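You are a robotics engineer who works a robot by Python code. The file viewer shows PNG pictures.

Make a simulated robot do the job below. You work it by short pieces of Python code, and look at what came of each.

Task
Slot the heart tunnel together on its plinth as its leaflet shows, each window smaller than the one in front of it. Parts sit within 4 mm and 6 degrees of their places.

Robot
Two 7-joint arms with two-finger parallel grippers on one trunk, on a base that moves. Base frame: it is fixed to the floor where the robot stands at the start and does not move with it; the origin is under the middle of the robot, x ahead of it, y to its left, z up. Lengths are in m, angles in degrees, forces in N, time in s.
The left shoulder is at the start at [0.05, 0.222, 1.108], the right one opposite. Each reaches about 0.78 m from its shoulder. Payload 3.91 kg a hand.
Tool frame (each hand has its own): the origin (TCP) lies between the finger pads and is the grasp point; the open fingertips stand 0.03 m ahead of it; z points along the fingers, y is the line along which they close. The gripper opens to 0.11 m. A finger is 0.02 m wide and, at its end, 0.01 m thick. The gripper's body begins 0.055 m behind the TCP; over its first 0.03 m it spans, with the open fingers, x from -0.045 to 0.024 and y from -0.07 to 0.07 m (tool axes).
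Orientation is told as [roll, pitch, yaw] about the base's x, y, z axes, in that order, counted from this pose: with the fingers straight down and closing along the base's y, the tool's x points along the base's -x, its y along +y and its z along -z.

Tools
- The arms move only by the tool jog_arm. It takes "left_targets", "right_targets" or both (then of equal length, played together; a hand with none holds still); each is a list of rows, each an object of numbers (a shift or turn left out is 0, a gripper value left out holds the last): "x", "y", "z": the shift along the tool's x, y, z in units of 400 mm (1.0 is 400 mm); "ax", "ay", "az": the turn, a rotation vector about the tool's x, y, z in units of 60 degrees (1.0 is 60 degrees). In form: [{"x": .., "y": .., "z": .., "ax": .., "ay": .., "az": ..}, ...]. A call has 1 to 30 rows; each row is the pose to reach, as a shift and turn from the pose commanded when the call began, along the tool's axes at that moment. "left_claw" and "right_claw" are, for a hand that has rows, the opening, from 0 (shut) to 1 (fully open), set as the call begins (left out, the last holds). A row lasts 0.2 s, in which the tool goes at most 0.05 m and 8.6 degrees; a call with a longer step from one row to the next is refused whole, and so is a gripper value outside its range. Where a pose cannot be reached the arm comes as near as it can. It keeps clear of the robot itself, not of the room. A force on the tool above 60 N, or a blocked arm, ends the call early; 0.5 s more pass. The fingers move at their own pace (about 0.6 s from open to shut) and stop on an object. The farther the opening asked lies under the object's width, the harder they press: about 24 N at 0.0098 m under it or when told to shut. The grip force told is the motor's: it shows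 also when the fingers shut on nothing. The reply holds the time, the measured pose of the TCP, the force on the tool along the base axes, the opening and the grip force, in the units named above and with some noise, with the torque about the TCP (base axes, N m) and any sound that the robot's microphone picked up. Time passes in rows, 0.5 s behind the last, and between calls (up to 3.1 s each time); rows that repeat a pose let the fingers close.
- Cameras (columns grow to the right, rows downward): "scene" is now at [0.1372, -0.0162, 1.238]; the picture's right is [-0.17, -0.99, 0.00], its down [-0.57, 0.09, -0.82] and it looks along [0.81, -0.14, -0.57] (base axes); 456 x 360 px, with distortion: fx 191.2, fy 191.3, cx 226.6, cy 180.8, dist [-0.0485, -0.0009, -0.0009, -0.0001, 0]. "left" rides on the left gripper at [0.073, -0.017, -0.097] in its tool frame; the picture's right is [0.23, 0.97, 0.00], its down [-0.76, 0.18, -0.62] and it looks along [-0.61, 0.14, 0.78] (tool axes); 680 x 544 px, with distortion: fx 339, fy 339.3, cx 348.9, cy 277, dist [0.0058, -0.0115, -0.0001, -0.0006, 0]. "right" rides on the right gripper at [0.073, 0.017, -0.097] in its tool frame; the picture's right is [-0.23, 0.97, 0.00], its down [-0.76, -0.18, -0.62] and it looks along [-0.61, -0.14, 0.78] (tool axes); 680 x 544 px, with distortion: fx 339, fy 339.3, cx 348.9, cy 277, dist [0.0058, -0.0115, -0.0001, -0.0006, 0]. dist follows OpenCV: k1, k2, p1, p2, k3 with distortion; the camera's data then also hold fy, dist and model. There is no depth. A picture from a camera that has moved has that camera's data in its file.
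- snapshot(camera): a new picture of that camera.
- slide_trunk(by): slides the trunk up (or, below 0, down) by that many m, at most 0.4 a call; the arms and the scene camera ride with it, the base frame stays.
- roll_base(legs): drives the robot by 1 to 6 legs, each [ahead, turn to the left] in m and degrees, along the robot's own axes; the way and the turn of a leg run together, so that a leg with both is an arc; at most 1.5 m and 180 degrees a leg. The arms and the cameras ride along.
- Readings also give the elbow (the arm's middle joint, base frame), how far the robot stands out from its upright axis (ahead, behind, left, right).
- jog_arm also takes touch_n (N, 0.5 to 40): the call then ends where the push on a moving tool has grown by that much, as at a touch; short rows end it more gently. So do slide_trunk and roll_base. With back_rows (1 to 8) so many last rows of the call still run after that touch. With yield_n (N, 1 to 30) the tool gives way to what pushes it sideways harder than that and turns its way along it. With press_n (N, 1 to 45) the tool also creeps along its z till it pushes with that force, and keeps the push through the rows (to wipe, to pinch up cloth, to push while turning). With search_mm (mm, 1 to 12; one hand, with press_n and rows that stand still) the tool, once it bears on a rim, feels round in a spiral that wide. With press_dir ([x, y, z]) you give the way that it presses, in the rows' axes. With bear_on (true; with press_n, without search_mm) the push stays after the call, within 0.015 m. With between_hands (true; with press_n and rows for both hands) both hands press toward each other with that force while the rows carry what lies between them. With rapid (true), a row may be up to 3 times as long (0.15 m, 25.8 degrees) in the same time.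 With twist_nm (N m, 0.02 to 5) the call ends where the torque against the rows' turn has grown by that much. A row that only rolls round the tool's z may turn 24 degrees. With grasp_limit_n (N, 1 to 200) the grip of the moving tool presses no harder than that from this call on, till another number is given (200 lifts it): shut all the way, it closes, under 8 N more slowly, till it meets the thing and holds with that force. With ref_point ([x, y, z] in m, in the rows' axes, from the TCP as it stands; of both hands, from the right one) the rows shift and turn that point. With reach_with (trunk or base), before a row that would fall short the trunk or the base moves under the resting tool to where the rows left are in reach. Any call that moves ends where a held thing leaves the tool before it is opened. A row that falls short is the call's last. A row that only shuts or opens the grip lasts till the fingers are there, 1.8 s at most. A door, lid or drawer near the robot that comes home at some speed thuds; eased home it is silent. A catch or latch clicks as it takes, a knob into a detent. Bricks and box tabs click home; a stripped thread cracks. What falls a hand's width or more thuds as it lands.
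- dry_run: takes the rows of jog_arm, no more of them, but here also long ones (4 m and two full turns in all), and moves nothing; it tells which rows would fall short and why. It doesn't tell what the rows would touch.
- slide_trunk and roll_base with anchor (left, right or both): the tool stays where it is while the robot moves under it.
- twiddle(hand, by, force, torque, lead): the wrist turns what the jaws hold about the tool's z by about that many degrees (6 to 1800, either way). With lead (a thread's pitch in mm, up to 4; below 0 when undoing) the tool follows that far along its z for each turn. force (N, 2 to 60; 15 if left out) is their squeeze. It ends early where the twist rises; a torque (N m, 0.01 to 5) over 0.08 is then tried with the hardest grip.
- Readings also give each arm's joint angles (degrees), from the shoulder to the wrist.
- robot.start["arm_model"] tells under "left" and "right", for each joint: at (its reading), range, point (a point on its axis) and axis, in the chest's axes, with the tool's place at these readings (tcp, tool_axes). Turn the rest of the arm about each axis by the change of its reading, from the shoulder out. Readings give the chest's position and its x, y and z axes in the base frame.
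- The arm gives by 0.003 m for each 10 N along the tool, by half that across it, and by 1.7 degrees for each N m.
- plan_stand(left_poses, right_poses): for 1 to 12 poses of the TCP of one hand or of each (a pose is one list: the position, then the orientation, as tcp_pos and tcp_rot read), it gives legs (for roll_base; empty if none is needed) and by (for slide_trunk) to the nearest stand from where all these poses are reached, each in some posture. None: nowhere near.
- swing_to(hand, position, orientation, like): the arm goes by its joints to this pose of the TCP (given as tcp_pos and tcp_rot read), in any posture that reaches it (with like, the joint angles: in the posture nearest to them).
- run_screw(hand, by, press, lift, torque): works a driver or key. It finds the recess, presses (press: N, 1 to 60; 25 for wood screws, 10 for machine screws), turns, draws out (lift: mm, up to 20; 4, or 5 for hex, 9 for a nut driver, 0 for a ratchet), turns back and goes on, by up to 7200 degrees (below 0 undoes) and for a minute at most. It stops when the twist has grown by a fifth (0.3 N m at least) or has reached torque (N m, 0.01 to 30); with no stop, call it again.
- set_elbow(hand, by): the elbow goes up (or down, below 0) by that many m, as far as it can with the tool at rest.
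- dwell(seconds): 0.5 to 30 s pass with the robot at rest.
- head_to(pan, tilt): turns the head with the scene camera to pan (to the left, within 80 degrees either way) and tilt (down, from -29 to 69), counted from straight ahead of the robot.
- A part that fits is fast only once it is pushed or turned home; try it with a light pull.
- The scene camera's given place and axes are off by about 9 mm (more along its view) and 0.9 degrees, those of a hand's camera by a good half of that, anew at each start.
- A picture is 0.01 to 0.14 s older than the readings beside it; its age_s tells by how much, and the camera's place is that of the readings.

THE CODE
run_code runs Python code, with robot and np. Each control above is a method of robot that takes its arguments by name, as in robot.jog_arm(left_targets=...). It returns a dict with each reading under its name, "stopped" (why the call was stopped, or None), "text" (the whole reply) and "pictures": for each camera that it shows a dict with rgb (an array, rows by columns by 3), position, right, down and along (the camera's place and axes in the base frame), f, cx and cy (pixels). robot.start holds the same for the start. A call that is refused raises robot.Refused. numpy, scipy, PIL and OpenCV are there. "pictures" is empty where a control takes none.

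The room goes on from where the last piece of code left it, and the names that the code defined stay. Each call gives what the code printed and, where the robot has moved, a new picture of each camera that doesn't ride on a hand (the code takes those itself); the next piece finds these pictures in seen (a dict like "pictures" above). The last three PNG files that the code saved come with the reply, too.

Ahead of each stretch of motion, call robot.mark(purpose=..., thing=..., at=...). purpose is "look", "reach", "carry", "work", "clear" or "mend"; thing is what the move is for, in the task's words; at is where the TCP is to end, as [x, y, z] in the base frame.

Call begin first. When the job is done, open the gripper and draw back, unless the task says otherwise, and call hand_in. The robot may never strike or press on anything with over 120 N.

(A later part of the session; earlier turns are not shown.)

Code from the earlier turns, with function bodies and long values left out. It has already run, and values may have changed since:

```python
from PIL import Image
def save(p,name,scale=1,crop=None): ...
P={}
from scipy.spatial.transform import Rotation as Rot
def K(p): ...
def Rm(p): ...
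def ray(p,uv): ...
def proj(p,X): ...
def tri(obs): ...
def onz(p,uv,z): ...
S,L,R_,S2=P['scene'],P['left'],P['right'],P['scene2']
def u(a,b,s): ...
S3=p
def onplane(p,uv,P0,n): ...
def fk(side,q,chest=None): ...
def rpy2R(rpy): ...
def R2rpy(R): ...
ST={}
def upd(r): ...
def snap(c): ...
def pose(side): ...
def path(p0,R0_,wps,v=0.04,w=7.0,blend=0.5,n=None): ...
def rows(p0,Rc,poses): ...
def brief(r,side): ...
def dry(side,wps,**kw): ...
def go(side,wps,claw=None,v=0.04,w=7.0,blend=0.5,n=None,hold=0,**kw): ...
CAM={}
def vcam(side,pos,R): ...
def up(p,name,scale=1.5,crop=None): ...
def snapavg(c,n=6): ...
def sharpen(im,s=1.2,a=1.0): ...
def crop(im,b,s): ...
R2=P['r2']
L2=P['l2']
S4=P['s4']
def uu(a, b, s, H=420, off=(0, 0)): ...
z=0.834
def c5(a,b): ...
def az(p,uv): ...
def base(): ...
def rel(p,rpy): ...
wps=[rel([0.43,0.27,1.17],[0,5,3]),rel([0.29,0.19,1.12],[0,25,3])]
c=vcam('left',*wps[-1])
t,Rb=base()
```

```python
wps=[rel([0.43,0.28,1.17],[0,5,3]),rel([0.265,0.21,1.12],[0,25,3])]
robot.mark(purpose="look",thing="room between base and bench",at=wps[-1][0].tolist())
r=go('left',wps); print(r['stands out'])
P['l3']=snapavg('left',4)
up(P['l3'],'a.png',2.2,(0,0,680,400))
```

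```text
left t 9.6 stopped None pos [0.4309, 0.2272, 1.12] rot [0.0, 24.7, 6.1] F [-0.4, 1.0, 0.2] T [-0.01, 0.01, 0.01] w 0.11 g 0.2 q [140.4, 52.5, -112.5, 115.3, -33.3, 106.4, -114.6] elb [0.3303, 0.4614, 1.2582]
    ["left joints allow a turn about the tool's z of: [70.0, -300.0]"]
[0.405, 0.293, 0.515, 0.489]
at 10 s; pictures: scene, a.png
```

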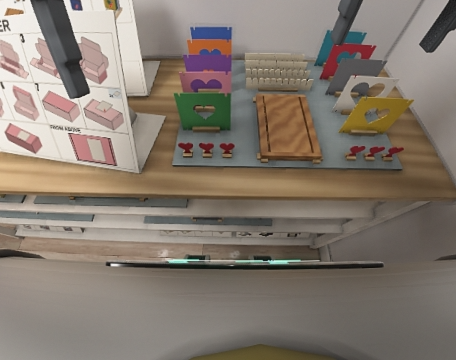

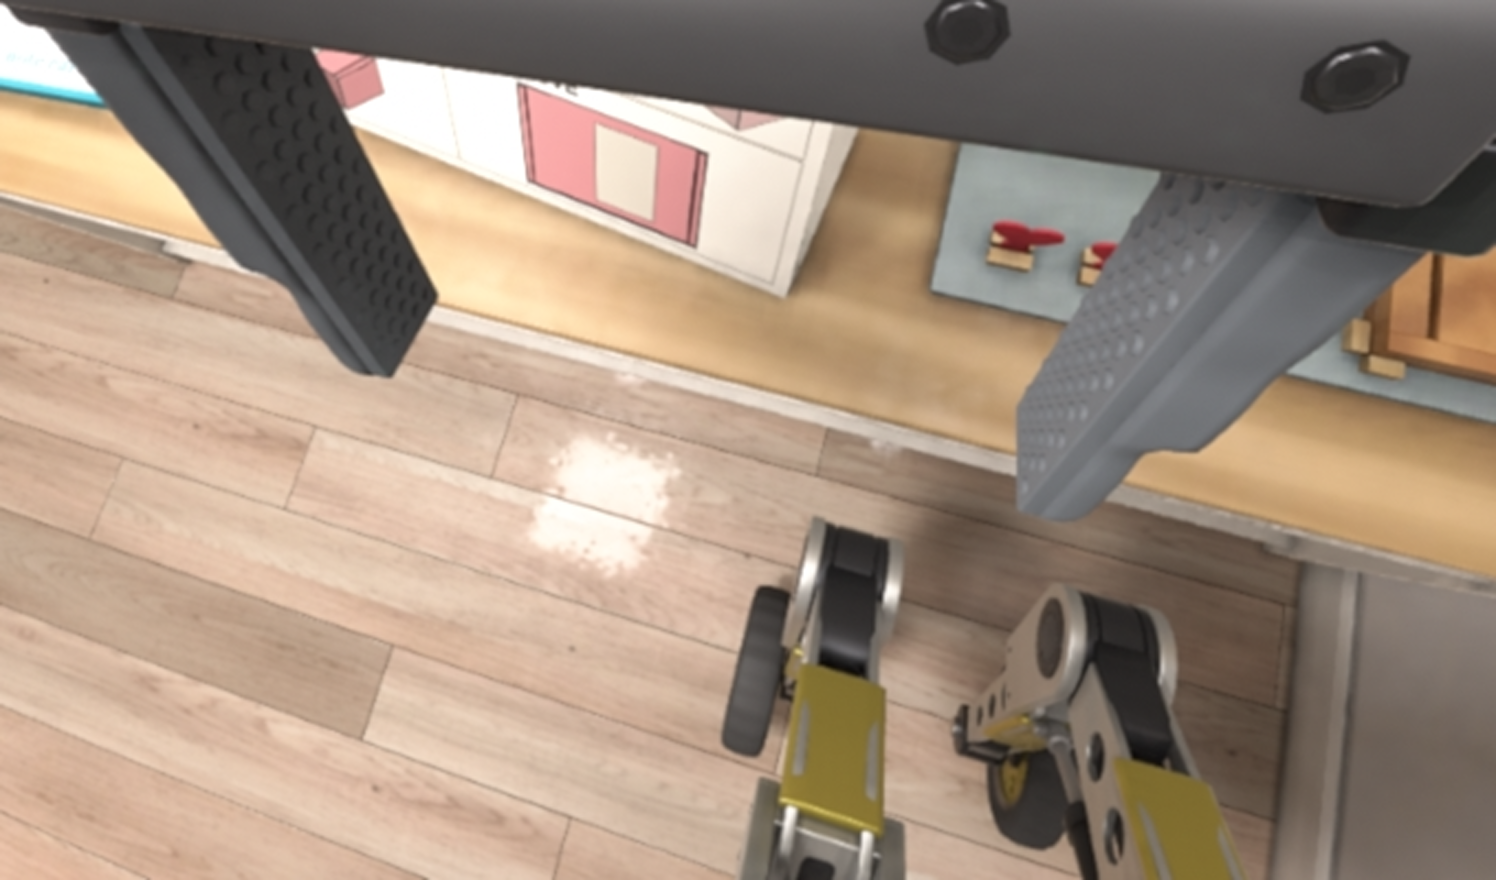

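```python
L3=P['l3']; S5=snapavg('scene',4); P['s5']=S5
t,Rb=base()
def torel(X): return Rb.T@(np.array(X)-t)
def c5b(a,b): return (a/5+80,b/5+215)
for nm,a,b in [('knee L outer',(818,520),(532,197)),('knee L inner',(903,542),(648,200)),('knee R inner',(1062,585),(850,200)),('knee R outer',(1165,612),(968,201))]:
    X,e=tri([(L3,uu(*a,2.2,400)),(S5,c5b(*b))]); print(nm,torel(X),e)
for a in [(760,588),(724,742),(757,755),(735,660)]:
    print('wheel',torel(onz(L3,uu(*a,2.2,400),0.1)))
for a in [(640,365),(640,387),(900,428),(900,448)]:
    print('shelf',[onz(L3,uu(*a,2.2,400),z) for z in (0.835,0.6,0.35,0.1)])
print('skirt',onz(L3,uu(1300,565,2.2,400),0),onz(L3,uu(1270,870,2.2,400),0),'leg',onz(L3,uu(1265,548,2.2,400),0),onz(L3,uu(163,252,2.2,400),0))
```

```text
knee L outer [0.1919 0.1573 0.4452] [7.7, 7.7]
knee L inner [0.1923 0.071  0.4331] [7.0, 7.0]
knee R inner [ 0.193  -0.0824  0.4343] [5.9, 5.9]
knee R outer [ 0.1929 -0.1718  0.4425] [3.1, 3.1]
wheel [0.052 0.207 0.1  ]
wheel [-0.1504  0.2067  0.1   ]
wheel [-0.1527  0.1597  0.1   ]
wheel [-0.0478  0.2178  0.1   ]
shelf [array([0.4293, 0.3064, 0.835 ]), array([0.4415, 0.3633, 0.6   ]), array([0.4545, 0.4239, 0.35  ]), array([0.4675, 0.4844, 0.1   ])]
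shelf [array([0.418 , 0.3024, 0.835 ]), array([0.4237, 0.357 , 0.6   ]), array([0.4297, 0.415 , 0.35  ]), array([0.4357, 0.473 , 0.1   ])]
shelf [array([0.4394, 0.1643, 0.835 ]), array([0.4575, 0.1384, 0.6   ]), array([0.4768, 0.1108, 0.35  ]), array([0.4961, 0.0832, 0.1   ])]
shelf [array([0.4296, 0.1617, 0.835 ]), array([0.442 , 0.1343, 0.6   ]), array([0.4553, 0.1051, 0.35  ]), array([0.4685, 0.0759, 0.1   ])]
skirt [ 0.4893 -0.5264  0.    ] [ 0.0852 -0.5495  0.    ] leg [ 0.4976 -0.4764  0.    ] [0.4011 1.4476 0.    ]
at 10 s; pictures: none, as the robot has not moved
```

```python
for a in [(700,506),(700,522),(700,570),(700,585),(700,640),(700,648),(700,398),(700,412)]:
    print(a,onplane(S3,u(*a,3),[0.462,0,0],[1,0.056,0]),onplane(S3,u(*a,3),[0.435,0,0],[1,0.056,0]))
robot.mark(purpose="reach",thing="first bottom comb",at=[0.547,-0.158,1.24])
r=upd(robot.slide_trunk(by=0.12)); print(r['text'])
P['l4']=snapavg('left',4); P['r4']=snapavg('right',6); P['s6']=snapavg('scene',6)
up(P['l4'],'a.png',2.2,(0,0,680,400)); up(P['r4'],'b.png',2.2,(0,0,680,400))
```

```text
(700, 506) [ 0.4632 -0.0221  0.6293] [ 0.4361 -0.0204  0.6729]
(700, 522) [ 0.4633 -0.0232  0.5923] [ 0.4362 -0.0214  0.6388]
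(700, 570) [ 0.4635 -0.0272  0.4556] [ 0.4364 -0.0251  0.5126]
(700, 585) [ 0.4636 -0.0288  0.4027] [ 0.4365 -0.0266  0.4637]
(700, 640) [ 0.464  -0.0365  0.1427] [ 0.4369 -0.0337  0.2237]
(700, 648) [ 0.4641 -0.038   0.0928] [ 0.437  -0.0351  0.1777]
(700, 398) [ 0.4629 -0.0168  0.8109] [ 0.4359 -0.0155  0.8406]
(700, 412) [ 0.463  -0.0173  0.7924] [ 0.4359 -0.016   0.8235]
clock: 11.6
left_tcp_pos: [0.4315, 0.2288, 1.2385]
left_tcp_rot: [-0.1, 24.7, 6.0]
left_contact_force: [0.5, -0.9, 0.5]
left_torque: [0.03, 0.0, 0.01]
left_gripper_width: 0.11
left_grip_force: 0.1
left_joint angles: [141.3, 52.2, -113.3, 114.9, -32.8, 106.3, -115.2]
left_elbow: [0.3318, 0.4601, 1.3772]
right_tcp_pos: [0.5475, -0.1587, 1.2413]
right_tcp_rot: [0.0, 0.1, 3.2]
right_contact_force: [-0.6, -0.9, 0.8]
right_torque: [0.0, 0.0, -0.01]
right_gripper_width: 0.1097
right_grip_force: 0.1
right_joint angles: [107.4, 45.3, -69.9, 108.9, -65.8, 115.4, -108.6]
right_elbow: [0.4618, -0.3987, 1.3005]
trunk travel left (down, up): [-0.471, 0.011]
robot x, y, heading: [0.1808, 0.0031, 3.2]
stands out: [0.405, 0.293, 0.515, 0.489]
chest position: [0.1786, 0.0046, 1.2263]
chest axes: [[0.9984, 0.056, -0.0001], [-0.056, 0.9984, 0.0], [0.0001, 0.0, 1.0]]
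head pan, tilt: [0.0, 61.9]
at 12 s; pictures: scene, a.png, b.png
```

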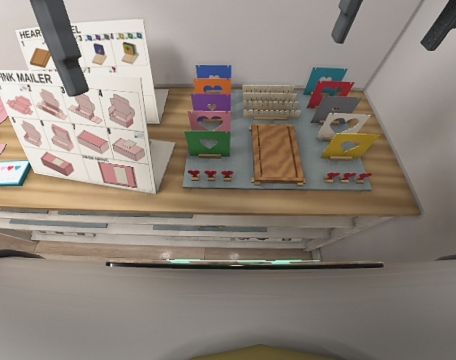

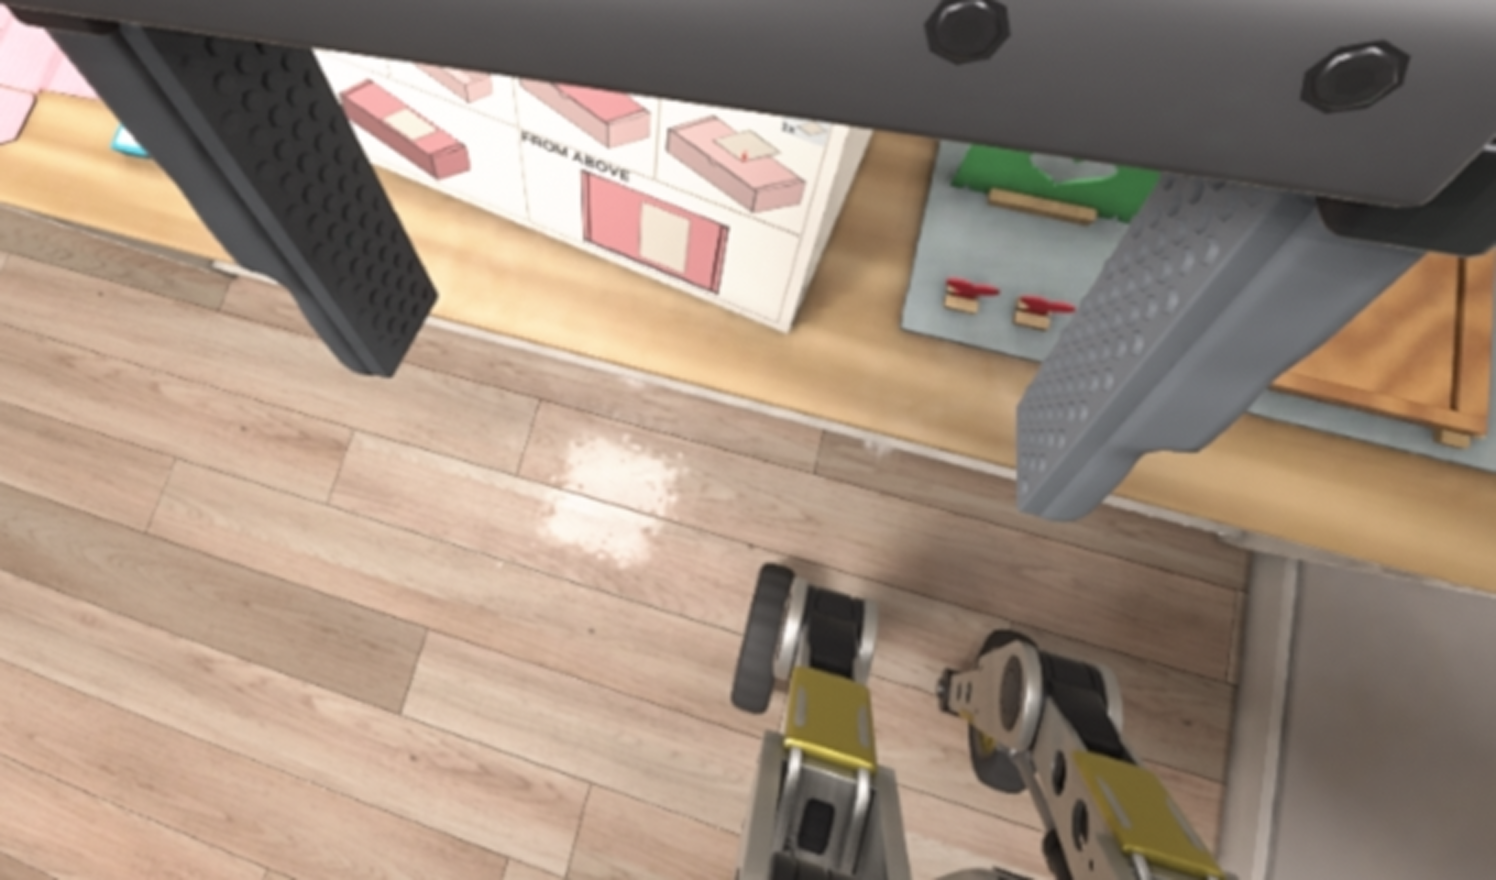

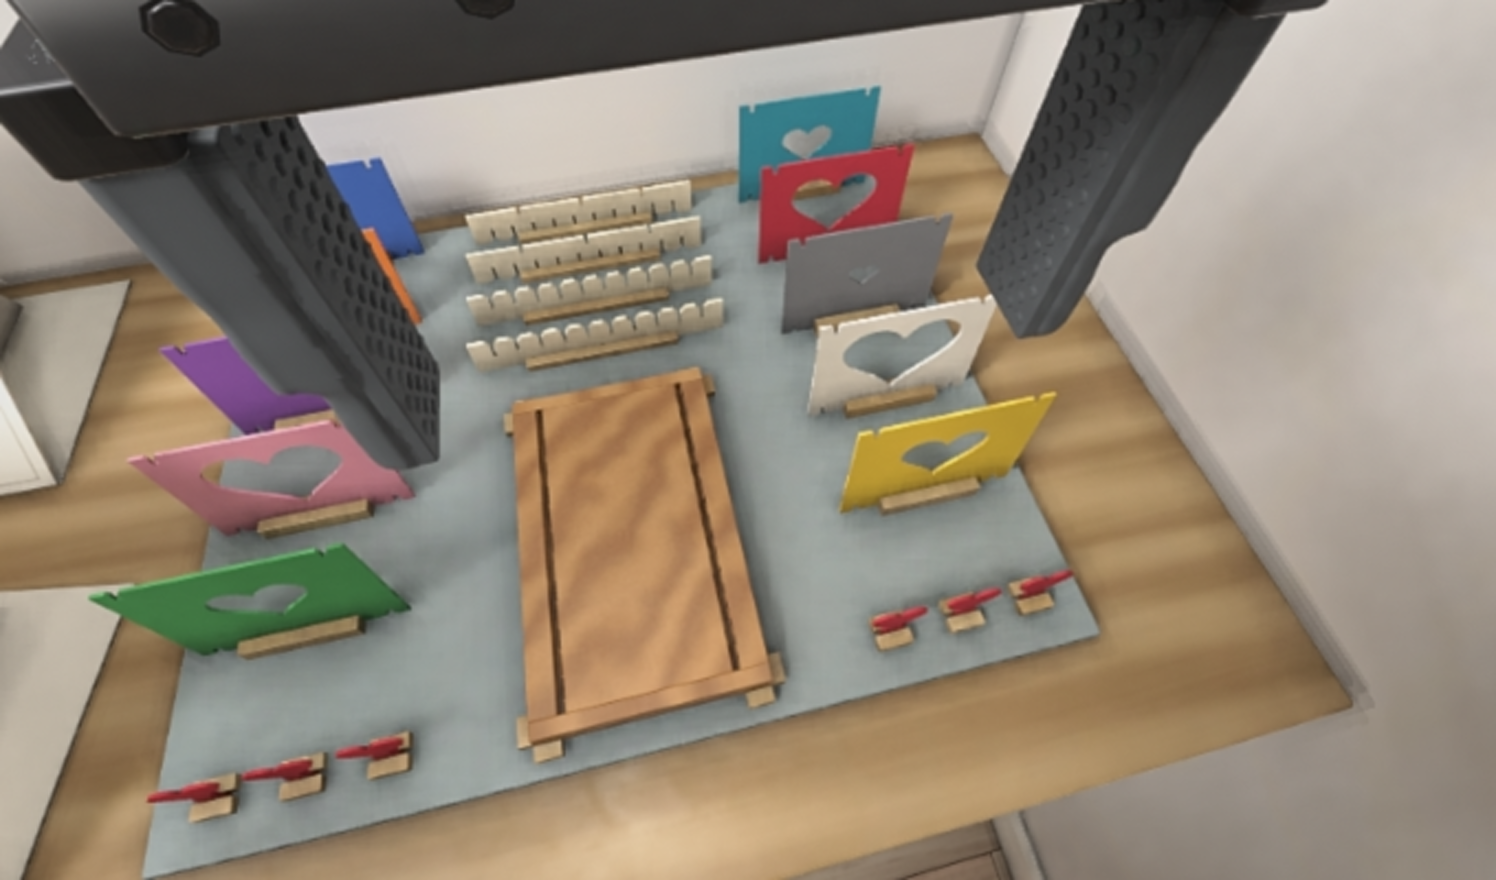

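```python
L4,R4,S6=P['l4'],P['r4'],P['s6']
t,Rb=base()
for a in [(803,583),(878,600),(1040,650),(1110,668)]:
    print('knee',[torel(onz(L4,uu(*a,2.2,400),z)) for z in (0.47,0.50,0.53)])
for a in [(775,563),(735,705),(1010,630)]:
    print('wheel',torel(onz(L4,uu(*a,2.2,400),0.1)))
NOM={'left':np.array([0.073,-0.017,-0.097]),'right':np.array([0.073,0.017,-0.097])}
def toolfromcam(p,side):
    Rt=Rm(p).T@CAM[side]['R']; return p['position']-Rt@NOM[side],R2rpy(Rt)
for k in ['l2','l3','l4']: print(k,toolfromcam(P[k],'left'))
for k in ['right','r2','r4']: print(k,toolfromcam(P[k],'right'))
def fkw(side):
    pos,Rt,pts=fk(side,ST[side+'_joint angles']); A=np.array(ST['chest axes']).T
    return ST['chest position']+A@pos,R2rpy(A@Rt)
print(fkw('left'),fkw('right'))
print([snap('right')['position'] for i in range(3)])
```

```text
knee [array([0.1134, 0.156 , 0.47  ]), array([0.1176, 0.1572, 0.5   ]), array([0.1219, 0.1584, 0.53  ])]
knee [array([0.1184, 0.0737, 0.47  ]), array([0.1225, 0.0777, 0.5   ]), array([0.1266, 0.0817, 0.53  ])]
knee [array([ 0.116 , -0.0987,  0.47  ]), array([ 0.1202, -0.0889,  0.5   ]), array([ 0.1243, -0.079 ,  0.53  ])]
knee [array([ 0.1182, -0.1695,  0.47  ]), array([ 0.1223, -0.1573,  0.5   ]), array([ 0.1265, -0.1451,  0.53  ])]
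wheel [0.0774 0.1901 0.1   ]
wheel [-0.1351  0.2004  0.1   ]
wheel [ 0.0796 -0.1732  0.1   ]
l2 (array([0.712 , 0.4209, 1.1782]), array([ -0.158 , -11.8415,   6.2332]))
l3 (array([0.4318, 0.2288, 1.1197]), array([ 0.1941, 24.8245,  6.1558]))
l4 (array([0.4335, 0.2277, 1.2394]), array([-0.0075, 24.7654,  6.0359]))
right (array([ 0.3598, -0.1829,  1.1213]), array([ 0.1,  0. , -0. ]))
r2 (array([ 0.5465, -0.1579,  1.1217]), array([0.1239, 0.1262, 3.1668]))
r4 (array([ 0.5477, -0.1565,  1.2401]), array([0.052 , 0.1629, 3.21  ]))
(array([0.4327, 0.2275, 1.2391]), array([-0.273 , 24.71  ,  5.8814])) (array([ 0.5479, -0.1579,  1.2409]), array([ 0.1218, -0.0292,  3.2026]))
[array([ 0.4741, -0.1437,  1.3373]), array([ 0.4741, -0.1437,  1.3373]), array([ 0.4741, -0.1437,  1.3373])]
at 12 s; pictures: none, as the robot has not moved
```

```python
def Rz(a): return Rot.from_euler('z',a,degrees=True).as_matrix()
def q4(a,b): return uu(a,b,2.2,400)
for nm,a,b in [('rail1 TL',q4(467,342),uu(105,748,8,off=(175,35))),('rail1 TR',q4(722,298),uu(1224,570,8,off=(175,35))),('rail4 TL',q4(466,215),uu(133,258,8,off=(175,35))),('rail4 TR',q4(689,181),uu(1088,128,8,off=(175,35))),('grey TL',q4(788,241),uu(155,215,4.5,off=(330,20))),('grey TR',q4(952,215),uu(557,155,4.5,off=(330,20))),('green TR',q4(343,544),uu(203,440,2)),('green BR',q4(411,608),uu(302,535,2)),('purple TL',q4(161,349),uu(23,241,2))]:
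    print(nm,tri([(R4,a),(R2,b)]))
for nm,a in [('mat FL',(143,877)),('mat FR',(1098,634)),('tb BR',(980,134)),('tb FR',(1352,705)),('green BL',(198,655)),('pink BL',(224,535))]: print(nm,onz(R4,q4(*a),0.834))
for nm,a in [('pl FL',(530,738)),('pl FR',(772,683)),('pl BL',(513,403)),('pl BR',(699,367)),('g FL',(561,713)),('g FR',(737,669)),('g BL',(539,410)),('g BR',(677,383))]: print(nm,onz(R4,q4(*a),0.853))
Image.fromarray(crop(sharpen(R4['rgb'][:400][::-1,::-1].copy(),1,.6),(200,70,370,350),5)).save('a.png')
```

```text
rail1 TL (array([ 0.8091, -0.0043,  0.865 ]), [0.1, 0.1])
rail1 TR (array([ 0.812 , -0.2   ,  0.8708]), [0.8, 0.8])
rail4 TL (array([ 0.937 , -0.0001,  0.8695]), [0.5, 0.5])
rail4 TR (array([ 0.9403, -0.193 ,  0.8736]), [1.2, 1.2])
grey TL (array([ 0.7994, -0.2448,  0.9439]), [0.9, 0.9])
grey TR (array([ 0.7989, -0.3622,  0.949 ]), [0.3, 0.3])
green TR (array([0.6368, 0.0301, 0.9449]), [0.6, 0.6])
green BR (array([0.6331, 0.0316, 0.8341]), [0.0, 0.0])
purple TL (array([0.7846, 0.163 , 0.9394]), [0.6, 0.6])
mat FL [0.5186 0.1614 0.834 ]
mat FR [ 0.5441 -0.3898  0.834 ]
tb BR [ 0.9957 -0.4938  0.834 ]
tb FR [ 0.4808 -0.5199  0.834 ]
green BL [0.6273 0.1584 0.834 ]
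pink BL [0.7021 0.1598 0.834 ]
pl FL [ 0.5462 -0.0457  0.853 ]
pl FR [ 0.5497 -0.1833  0.853 ]
pl BL [ 0.7582 -0.0359  0.853 ]
pl BR [ 0.7648 -0.1735  0.853 ]
g FL [ 0.5554 -0.0631  0.853 ]
g FR [ 0.5602 -0.1648  0.853 ]
g BL [ 0.7493 -0.0544  0.853 ]
g BR [ 0.7541 -0.1554  0.853 ]
at 12 s; pictures: a.png
```

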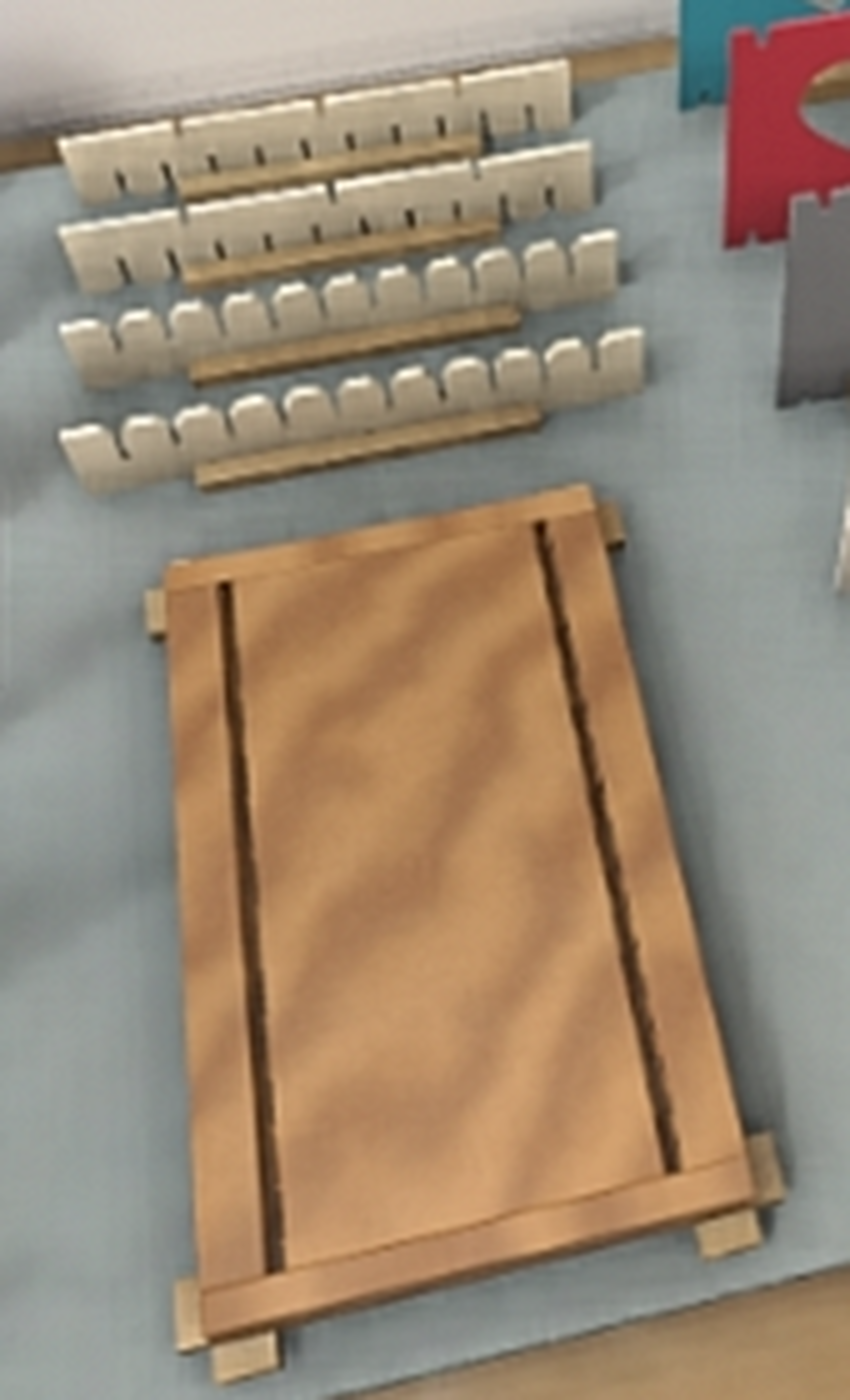

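```python
src=r'''
import numpy as np, cv2
from scipy.ndimage import map_coordinates, gaussian_filter
from scipy.spatial.transform import Rotation as Rot
def rx(a):
    a=np.radians(a);c,s=np.cos(a),np.sin(a);return np.array([[1,0,0],[0,c,-s],[0,s,c]])
def ry(a):
    a=np.radians(a);c,s=np.cos(a),np.sin(a);return np.array([[c,0,s],[0,1,0],[-s,0,c]])
def rz(a):
    a=np.radians(a);c,s=np.cos(a),np.sin(a);return np.array([[c,-s,0],[s,c,0],[0,0,1]])
def rv(v): return cv2.Rodrigues(np.radians(np.array(v,float)))[0]
SG=np.array([[i,j,k] for i in(-1,1) for j in(-1,1) for k in(-1,1)],float)
BE=[(a,b) for a in range(8) for b in range(a+1,8) if np.sum(SG[a]!=SG[b])==1]
def boxhit(o,X,c,R,h,eps=0.002):
    """is the segment o->X (stopping eps short) cut by the box"""
    ol=R.T@(o-c); d=(X-o)@R; n=np.linalg.norm(d,axis=1)
    d=np.where(np.abs(d)<1e-12,1e-12,d)
    t1=(-h-ol)/d;t2=(h-ol)/d
    tn=np.minimum(t1,t2).max(1);tf=np.maximum(t1,t2).min(1)
    return (tn<tf)&(tn<1-eps/n)&(tf>0)
def pix(p,pos,M,X):
    c=(np.atleast_2d(X)-pos)@M.T; z=np.maximum(c[:,2],1e-4); x=c[:,0]/z;y=c[:,1]/z
    k1,k2,p1,p2,k3=p['dist']; r2=np.minimum(x*x+y*y,3.0); d=1+k1*r2+k2*r2*r2
    return np.c_[p['f']*(x*d+2*p1*x*y+p2*(r2+2*x*x))+p['cx'],p['fy']*(y*d+p1*(r2+2*y*y)+2*p2*x*y)+p['cy']]
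def unpix(p,uv):
    Km=np.array([[p['f'],0,p['cx']],[0,p['fy'],p['cy']],[0,0,1.]])
    n=cv2.undistortPointsIter(np.array(uv,float).reshape(-1,1,2),Km,np.array(p['dist'],float),None,None,(3,20,1e-9))[:,0]
    return np.c_[n,np.ones(len(n))]
def search(img,uv,tg,rng,kind,thr):
    nr=np.c_[-tg[:,1],tg[:,0]]; s=np.arange(-rng-1.5,rng+1.51,0.25)
    prof=0
    for o in(-1,0,1):
        Q=uv[:,None,:]+s[None,:,None]*nr[:,None,:]+o*tg[:,None,:]
        prof=prof+np.stack([map_coordinates(img[...,k],[Q[...,1],Q[...,0]],order=3,prefilter=False,mode='nearest') for k in range(3)],-1)/3
    if kind=='edge':
        g=np.linalg.norm(prof[:,4:]-prof[:,:-4],axis=2); ss=s[2:-2]
    else:
        m=prof.mean(2)*(1 if kind=='dark' else -1); g=np.zeros_like(m); k=6
        g=(m[:,:-2*k]+m[:,2*k:])/2-m[:,k:-k]; ss=s[k:-k]
    wgt=np.exp(-0.5*(ss/(rng*1.2))**2)
    i=np.argmax(g*wgt,1); n=np.arange(len(uv))
    for _ in range(3):
        i=np.clip(i,1,len(ss)-2); i=i+(g[n,i+1]>g[n,i])*1-((g[n,i-1]>g[n,i])&(g[n,i+1]<=g[n,i]))*1
    ok=(i>0)&(i<len(ss)-1); i=np.clip(i,1,len(ss)-2)
    a,b,c=g[n,i-1],g[n,i],g[n,i+1]; off=ss[i]+0.25*np.clip(0.5*(a-c)/np.minimum(a-2*b+c,-1e-9),-1,1)
    return uv+off[:,None]*nr,ok&(b>thr)&(np.abs(off)<=rng)
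'''
open('geo.py','w').write(src); exec(src)
CARDS=dict(green=(0,1),pink=(1,1),purple=(2,1),orange=(3,1),blue=(4,1),yellow=(0,-1),white=(1,-1),grey=(2,-1),red=(3,-1),teal=(4,-1))
G=dict(kx=0.6547,ky=-0.1095,kz=0.834,kyaw=2.7,myaw=0.,mx0=-0.1235,mx1=0.31,my0=-0.275,my1=0.277,mt=0.004,
 pL=0.214,pW=0.138,pH=0.019,gS=0.101,gL=0.194,cw=0.122,ch=0.109,ct=0.003,rL=0.194,rH=0.036,tH=0.038,rt=0.003,
 tx0=-0.197,tx1=0.322,ty0=-0.401,tyaw=0.5,wx=0.345,wy=-0.425)
PRI={k:(v,0.02) for k,v in G.items()}
for k in('kyaw','myaw','tyaw'): PRI[k]=(G[k],2)
for k in('ct','rt'): PRI[k]=(0.003,0.0003)
PRI['mt']=(0.004,0.001)
def addp(k,v,s): G[k]=v; PRI[k]=(v,s)
for c,(i,s) in CARDS.items():
    addp(c+'.x',-0.015+0.075*i,0.005);addp(c+'.y',0.205*s,0.005);addp(c+'.yaw',0.,0.7);addp(c+'.tilt',0.,2.)
for i in range(4):
    c='rail%d'%(i+1);addp(c+'.x',0.155+0.045*i,0.005);addp(c+'.y',0.,0.005);addp(c+'.yaw',0.,0.4);addp(c+'.tilt',0.,2.)
for c,(a,b) in dict(scene=(0.008,0.8),left=(0.004,0.45),right=(0.004,0.45)).items():
    for j in range(3): addp('%s.t%d'%(c,j),0.,a);addp('%s.r%d'%(c,j),0.,b)
VIEW={}
def addview(name,p,cam,w=0.11,gone=(),st=None,sig=(0.0008,0.08)):
    VIEW[name]=dict(p=p,cam=cam,w=w,gone=set(gone),img=np.stack([gaussian_filter(p['rgb'][...,k].astype(float),0.5) for k in range(3)],-1),st=st)
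    for j in range(3): addp('%s:t%d'%(name,j),0.,sig[0]);addp('%s:r%d'%(name,j),0.,sig[1])
def campose(g,name):
    v=VIEW[name];p=v['p'];c=v['cam'];M=Rm(p)
    pos=p['position']+M.T@np.array([g['%s.t%d'%(c,j)] for j in range(3)])+np.array([g['%s:t%d'%(name,j)] for j in range(3)])
    M2=rv([g['%s.r%d'%(c,j)] for j in range(3)])@M@rv([g['%s:r%d'%(name,j)] for j in range(3)]).T
    return pos,M2
def toolpose(g,name):
    v=VIEW[name];p=v['p'];c=v['cam']
    Rt=rv([g['%s:r%d'%(name,j)] for j in range(3)])@Rm(p).T@CAM[c]['R']
    return p['position']+np.array([g['%s:t%d'%(name,j)] for j in range(3)])-Rt@NOM[c],Rt
def kit(g): return np.array([g['kx'],g['ky'],g['kz']]),rz(g['kyaw'])
def model(g):
    o,Rk=kit(g); B={};Ls={}
    def W(*a): return o+Rk@np.array(a,float)
    Rmm=Rk@rz(g['myaw'])
    B['mat']=(o+Rmm@np.array([(g['mx0']+g['mx1'])/2,(g['my0']+g['my1'])/2,-g['mt']/2]),Rmm,np.array([g['mx1']-g['mx0'],g['my1']-g['my0'],g['mt']])/2)
    B['plinth']=(W(0,0,g['pH']/2),Rk,np.array([g['pL'],g['pW'],g['pH']])/2)
    for s,n in((1,'gL'),(-1,'gR')):
        Ls[n]=(W(-g['gL']/2+0.004,s*g['gS']/2,g['pH']),W(g['gL']/2-0.004,s*g['gS']/2,g['pH']),'dark')
    for c in list(CARDS)+['rail1','rail2','rail3','rail4']:
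        R=Rk@rz(g[c+'.yaw'])@ry(g[c+'.tilt'])
        h=np.array([g['ct'],g['cw'],g['ch']] if c in CARDS else [g['rt'],g['rL'],g['rH'] if c in('rail1','rail2') else g['tH']])/2
        B[c]=(W(g[c+'.x'],g[c+'.y'],0)+R@np.array([0,0,h[2]]),R,h)
        B['_'+c]=(W(g[c+'.x'],g[c+'.y'],0.005),Rk,np.array([0.012,0.034 if c in CARDS else 0.062,0.006]))
    for sx in(-1,1):
        for sy in(-1,1): B['_c%d%d'%(sx,sy)]=(W(sx*(g['pL']/2-0.004),sy*(g['pW']/2-0.004),0.005),Rk,np.array([0.014,0.014,0.006]))
    Rt=Rk@rz(g['tyaw'])
    def T(*a): return o+Rt@np.array(a,float)
    z=-g['mt']
    Ls['tback']=(T(g['tx1'],g['ty0']+.01,z),T(g['tx1'],0.35,z),'edge')
    Ls['tright']=(T(g['tx0']+.01,g['ty0'],z),T(g['tx1']-.01,g['ty0'],z),'edge')
    return B,Ls
def segs(B,Ls):
    keys=[];A=[];Bq=[]
    for n,(c,R,h) in B.items():
        if n[0]=='_': continue
        V=c+(SG*h)@R.T
        for e,(a,b) in enumerate(BE): keys.append((n,e));A.append(V[a]);Bq.append(V[b])
    for n,l in Ls.items(): keys.append((n,0));A.append(l[0]);Bq.append(l[1])
    return keys,np.array(A),np.array(Bq)
def gripboxes(tp,Rt,w,m=0.002):
    o=[(tp+Rt@np.array([-0.010,0,-0.08]),Rt,np.array([0.035,0.075,0.026])+m)]
    for s in(-1,1):
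        o.append((tp+Rt@np.array([0,s*(w/2+0.005),0.015]),Rt,np.array([0.01,0.005,0.015])+m))
        o.append((tp+Rt@np.array([0,s*(w/2+0.008),-0.025]),Rt,np.array([0.011,0.008,0.032])+m))
    return o
def measure(g,name,rng,modelf=None,step=3.0,thr=9):
    v=VIEW[name];p=v['p'];pos,M=campose(g,name);B,Ls=(modelf or model)(g);keys,A,Bq=segs(B,Ls)
    occ=[(n,b) for n,b in B.items() if n not in v['gone'] and n!='mat']
    gb=gripboxes(*toolpose(g,name),v['w']) if v['cam']!='scene' else []
    gb=gb+v.get('occ',[])
    H,Wd=p['rgb'].shape[:2]; out=[]
    for idx,((n,e),a,b) in enumerate(zip(keys,A,Bq)):
        if n in v['gone'] or (n,e) in v.get('skip',()) or n in v.get('skip',()): continue
        kind='edge'
        if n in B:
            c,R,h=B[n]; ia,ib=BE[e]; ol=R.T@(pos-c)
            ff=[ol[k]*SG[ia][k]>h[k] for k in range(3) if SG[ia][k]==SG[ib][k]]
            top=SG[ia][2]>0 and SG[ib][2]>0
            if n=='mat':
                if not top or (SG[ia][0]>0 and SG[ib][0]>0) or all(ff): 
                    if not (top and all(ff) and SG[ia][0]<0 and SG[ib][0]<0): continue
            elif n=='plinth':
                if not top: continue
            elif ff[0]==ff[1]: continue
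            if np.linalg.norm(a-b)<0.008: continue
        else: kind=Ls[n][2]
        if min((a-pos)@M[2],(b-pos)@M[2])<0.01: continue
        e2=pix(p,pos,M,np.array([a,b])); ln=np.linalg.norm(e2[0]-e2[1])
        if ln<7: continue
        N=int(min(ln/step,60))+1; m=min(2.5/ln,0.3); t=np.linspace(m,1-m,N)
        X=a+t[:,None]*(b-a); uv=pix(p,pos,M,X); tg=pix(p,pos,M,X+1e-3*(b-a))-uv; tg/=np.linalg.norm(tg,axis=1)[:,None]+1e-12
        ok=(uv[:,0]>5)&(uv[:,0]<Wd-6)&(uv[:,1]>5)&(uv[:,1]<H-6)
        if not ok.any(): continue
        for n2,(c,R,h) in occ:
            if n2!=n: ok&=~boxhit(pos,X,c,R,h+(0 if n2[0]=='_' else 0.0012),0.0005 if n2[0]=='_' else 0.004)
        for c,R,h in gb: ok&=~boxhit(pos,X,c,R,h,0)
        if not ok.any(): continue
        q,good=search(v['img'],uv[ok],tg[ok],rng,kind,thr if kind=='edge' else 5)
        if good.any(): out.append((np.full(good.sum(),idx),unpix(p,q[good]),q[good]))
    if not out: return np.zeros(0,int),np.zeros((0,3)),np.zeros((0,2))
    return tuple(np.concatenate(x) for x in zip(*out))
def vres(g,name,ms,sg):
    idx,x,_=ms; pos,M=campose(g,name); _,A,Bq=sg
    n=np.cross((A-pos)@M.T,(Bq-pos)@M.T); n/=np.linalg.norm(n[:,:2],axis=1)[:,None]+1e-15
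    return VIEW[name]['p']['f']*np.sum(n[idx]*x,1)
MS={}; EXTRA=[]
def fit(names,free,rngs=(4,2.5,1.5),modelf=None,sig=1.0,verbose=True,remeasure=None):
    global COV
    mf=modelf or model
    for rng in rngs:
        for n in names:
            if remeasure is None or n in remeasure: MS[n]=measure(G,n,rng,mf)
        for it in range(4):
            sg=segs(*mf(G)); r0={n:vres(G,n,MS[n],sg) for n in names}
            off=np.r_[0,np.cumsum([len(r0[n]) for n in names])]
            ex0=np.concatenate([f(G) for f in EXTRA]) if EXTRA else np.zeros(0)
            J=np.zeros((off[-1],len(free))); Je=np.zeros((len(ex0),len(free)))
            for j,k in enumerate(free):
                d=PRI[k][1]*1e-3; g=dict(G);g[k]+=d
                iscam=':' in k or k.split('.')[0] in('left','right','scene')
                s2=sg if iscam else segs(*mf(g))
                for i,n in enumerate(names):
                    if ':' in k and k.split(':')[0]!=n: continue
                    if iscam and ':' not in k and VIEW[n]['cam']!=k.split('.')[0]: continue
                    J[off[i]:off[i+1],j]=(vres(g,n,MS[n],s2)-r0[n])/1e-3
                if EXTRA: Je[:,j]=(np.concatenate([f(g) for f in EXTRA])-ex0)/1e-3
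            r=np.concatenate([r0[n] for n in names]); c=max(0.35,rng/5)
            w=1/(1+(r/c)**2)/sig**2
            pr=np.array([(G[k]-PRI[k][0])/PRI[k][1] for k in free])
            Hh=J.T@(J*w[:,None])+np.eye(len(free))+Je.T@Je
            dx=-np.linalg.solve(Hh,J.T@(w*r)+pr+Je.T@ex0)
            for j,k in enumerate(free): G[k]+=dx[j]*PRI[k][1]
    Ci=np.linalg.inv(Hh); COV={k:np.sqrt(Ci[j,j])*PRI[k][1] for j,k in enumerate(free)}
    if verbose: print({n:(len(r0[n]),round(float(np.median(np.abs(r0[n]))),2)) for n in names if len(r0[n])})
def show(keys):
    print('  '.join('%s=%.2f(%.2f)'%((k,G[k]*1000,COV.get(k,0)*1000) if PRI[k][1]<0.03 else (k,G[k],COV.get(k,0))) for k in keys))
def overlay(name,fn,s=2.2,box=None,modelf=None,flip=None,pts=True):
    v=VIEW[name];p=v['p'];pos,M=campose(G,name);H,Wd=p['rgb'].shape[:2]
    box=box or (0,0,Wd,400 if v['cam']!='scene' else H)
    im=cv2.resize(p['rgb'][box[1]:box[3],box[0]:box[2]],None,fx=s,fy=s,interpolation=cv2.INTER_CUBIC)
    keys,A,Bq=segs(*(modelf or model)(G))
    def tt(q): return ((q-np.array(box[:2])+.5)*s-.5)
    used=set(MS[name][0]) if name in MS else set(range(len(keys)))
    for i,(a,b) in enumerate(zip(A,Bq)):
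        if i not in used or min((a-pos)@M[2],(b-pos)@M[2])<0.01: continue
        q=tt(pix(p,pos,M,a+np.linspace(0,1,8)[:,None]*(b-a)))
        if np.abs(q).max()<2e4: cv2.polylines(im,[(q*16).astype(np.int32)],False,(0,255,255),1,cv2.LINE_AA,4)
    if pts and name in MS:
        for q in tt(MS[name][2]): cv2.circle(im,(int(q[0]*16),int(q[1]*16)),16,(255,0,255),-1,cv2.LINE_AA,4)
    if flip if flip is not None else v['cam']!='scene': im=im[::-1,::-1]
    Image.fromarray(im).save(fn)
for n,p in(('r0',R_),('r2',R2),('r4',R4)): addview(n,p,'right')
import time;t0=time.time()
geo=[k for k in G if ':' not in k and k.split('.')[0] not in('left','right','scene') and k not in('wx','wy','tx0','mx1')]
def camk(c): return ['%s.%s%d'%(c,a,j) for a in 'tr' for j in range(3)]
def viewk(ns): return ['%s:%s%d'%(n,a,j) for n in ns for a in 'tr' for j in range(3)]
names=['r0','r2','r4']
fit(names,geo+camk('right')+viewk(names),rngs=(5,3,2,1.5))
print(time.time()-t0); show(geo); show(camk('right')); show(viewk(names))
overlay('r4','a.png'); overlay('r2','b.png')
```

```text
{'r0': (210, 0.11), 'r2': (718, 0.12), 'r4': (1008, 0.12)}
5.647054672241211
kx=656.36(4.12)  ky=-110.97(4.16)  kz=832.60(4.31)  kyaw=2.65(0.30)  myaw=0.02(0.07)  mx0=-123.87(0.60)  my0=-277.99(1.16)  my1=277.92(1.16)  mt=4.58(0.95)  pL=214.18(0.95)  pW=139.09(0.61)  pH=20.31(0.67)  gS=100.72(0.48)  gL=194.00(20.00)  cw=122.82(0.64)  ch=108.43(0.92)  ct=2.76(0.28)  rL=195.87(0.98)  rH=34.58(1.12)  tH=33.18(1.21)  rt=2.98(0.30)  tx1=315.85(2.01)  ty0=-407.95(1.89)  tyaw=0.26(0.17)  green.x=-14.47(0.50)  green.y=203.33(0.85)  green.yaw=-0.01(0.18)  green.tilt=0.97(0.30)  pink.x=60.98(0.93)  pink.y=203.16(1.07)  pink.yaw=-0.07(0.63)  pink.tilt=0.94(0.45)  purple.x=135.00(5.00)  purple.y=205.00(5.00)  purple.yaw=0.00(0.70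)  purple.tilt=0.00(2.00)  orange.x=210.83(4.63)  orange.y=202.98(2.10)  orange.yaw=0.01(0.70)  orange.tilt=0.63(1.51)  blue.x=286.81(1.84)  blue.y=203.23(1.33)  blue.yaw=0.04(0.69)  blue.tilt=-0.05(1.97)  yellow.x=-13.89(0.53)  yellow.y=-205.39(0.86)  yellow.yaw=0.19(0.21)  yellow.tilt=2.16(0.32)  white.x=65.67(0.99)  white.y=-205.10(0.92)  white.yaw=-0.16(0.42)  white.tilt=0.18(0.56)  grey.x=136.73(0.96)  grey.y=-204.51(0.89)  grey.yaw=-0.11(0.41)  grey.tilt=2.48(0.57)  red.x=212.54(1.55)  red.y=-204.31(0.96)  red.yaw=0.08(0.50)  red.tilt=2.24(0.84)  teal.x=286.94(2.10)  teal.y=-204.16(1.32)  teal.yaw=-0.03(0.70)  teal.tilt=0.03(1.99)  rail1.x=155.29(1.10)  rail1.y=-0.08(0.43)  rail1.yaw=0.09(0.24)  rail1.tilt=0.22(1.61)  rail2.x=200.49(1.13)  rail2.y=0.01(0.72)  rail2.yaw=0.05(0.27)  rail2.tilt=-0.45(1.58)  rail3.x=246.37(1.50)  rail3.y=0.12(0.71)  rail3.yaw=0.06(0.29)  rail3.tilt=-0.05(1.76)  rail4.x=290.69(1.55)  rail4.y=0.13(0.79)  rail4.yaw=0.00(0.29)  rail4.tilt=-0.02(1.79)
right.t0=0.40(3.89)  right.t1=-0.07(3.91)  right.t2=-0.08(3.91)  right.r0=0.20(0.14)  right.r1=0.16(0.20)  right.r2=0.06(0.24)
r0:t0=0.26(0.69)  r0:t1=-0.03(0.72)  r0:t2=0.29(0.61)  r0:r0=-0.00(0.06)  r0:r1=-0.03(0.07)  r0:r2=-0.03(0.06)  r2:t0=-0.28(0.59)  r2:t1=0.70(0.61)  r2:t2=-0.39(0.56)  r2:r0=-0.05(0.06)  r2:r1=0.00(0.06)  r2:r2=0.04(0.05)  r4:t0=0.02(0.62)  r4:t1=-0.67(0.62)  r4:t2=0.10(0.58)  r4:r0=0.04(0.06)  r4:r1=0.02(0.06)  r4:r2=-0.02(0.05)
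at 12 s; pictures: a.png, b.png
```

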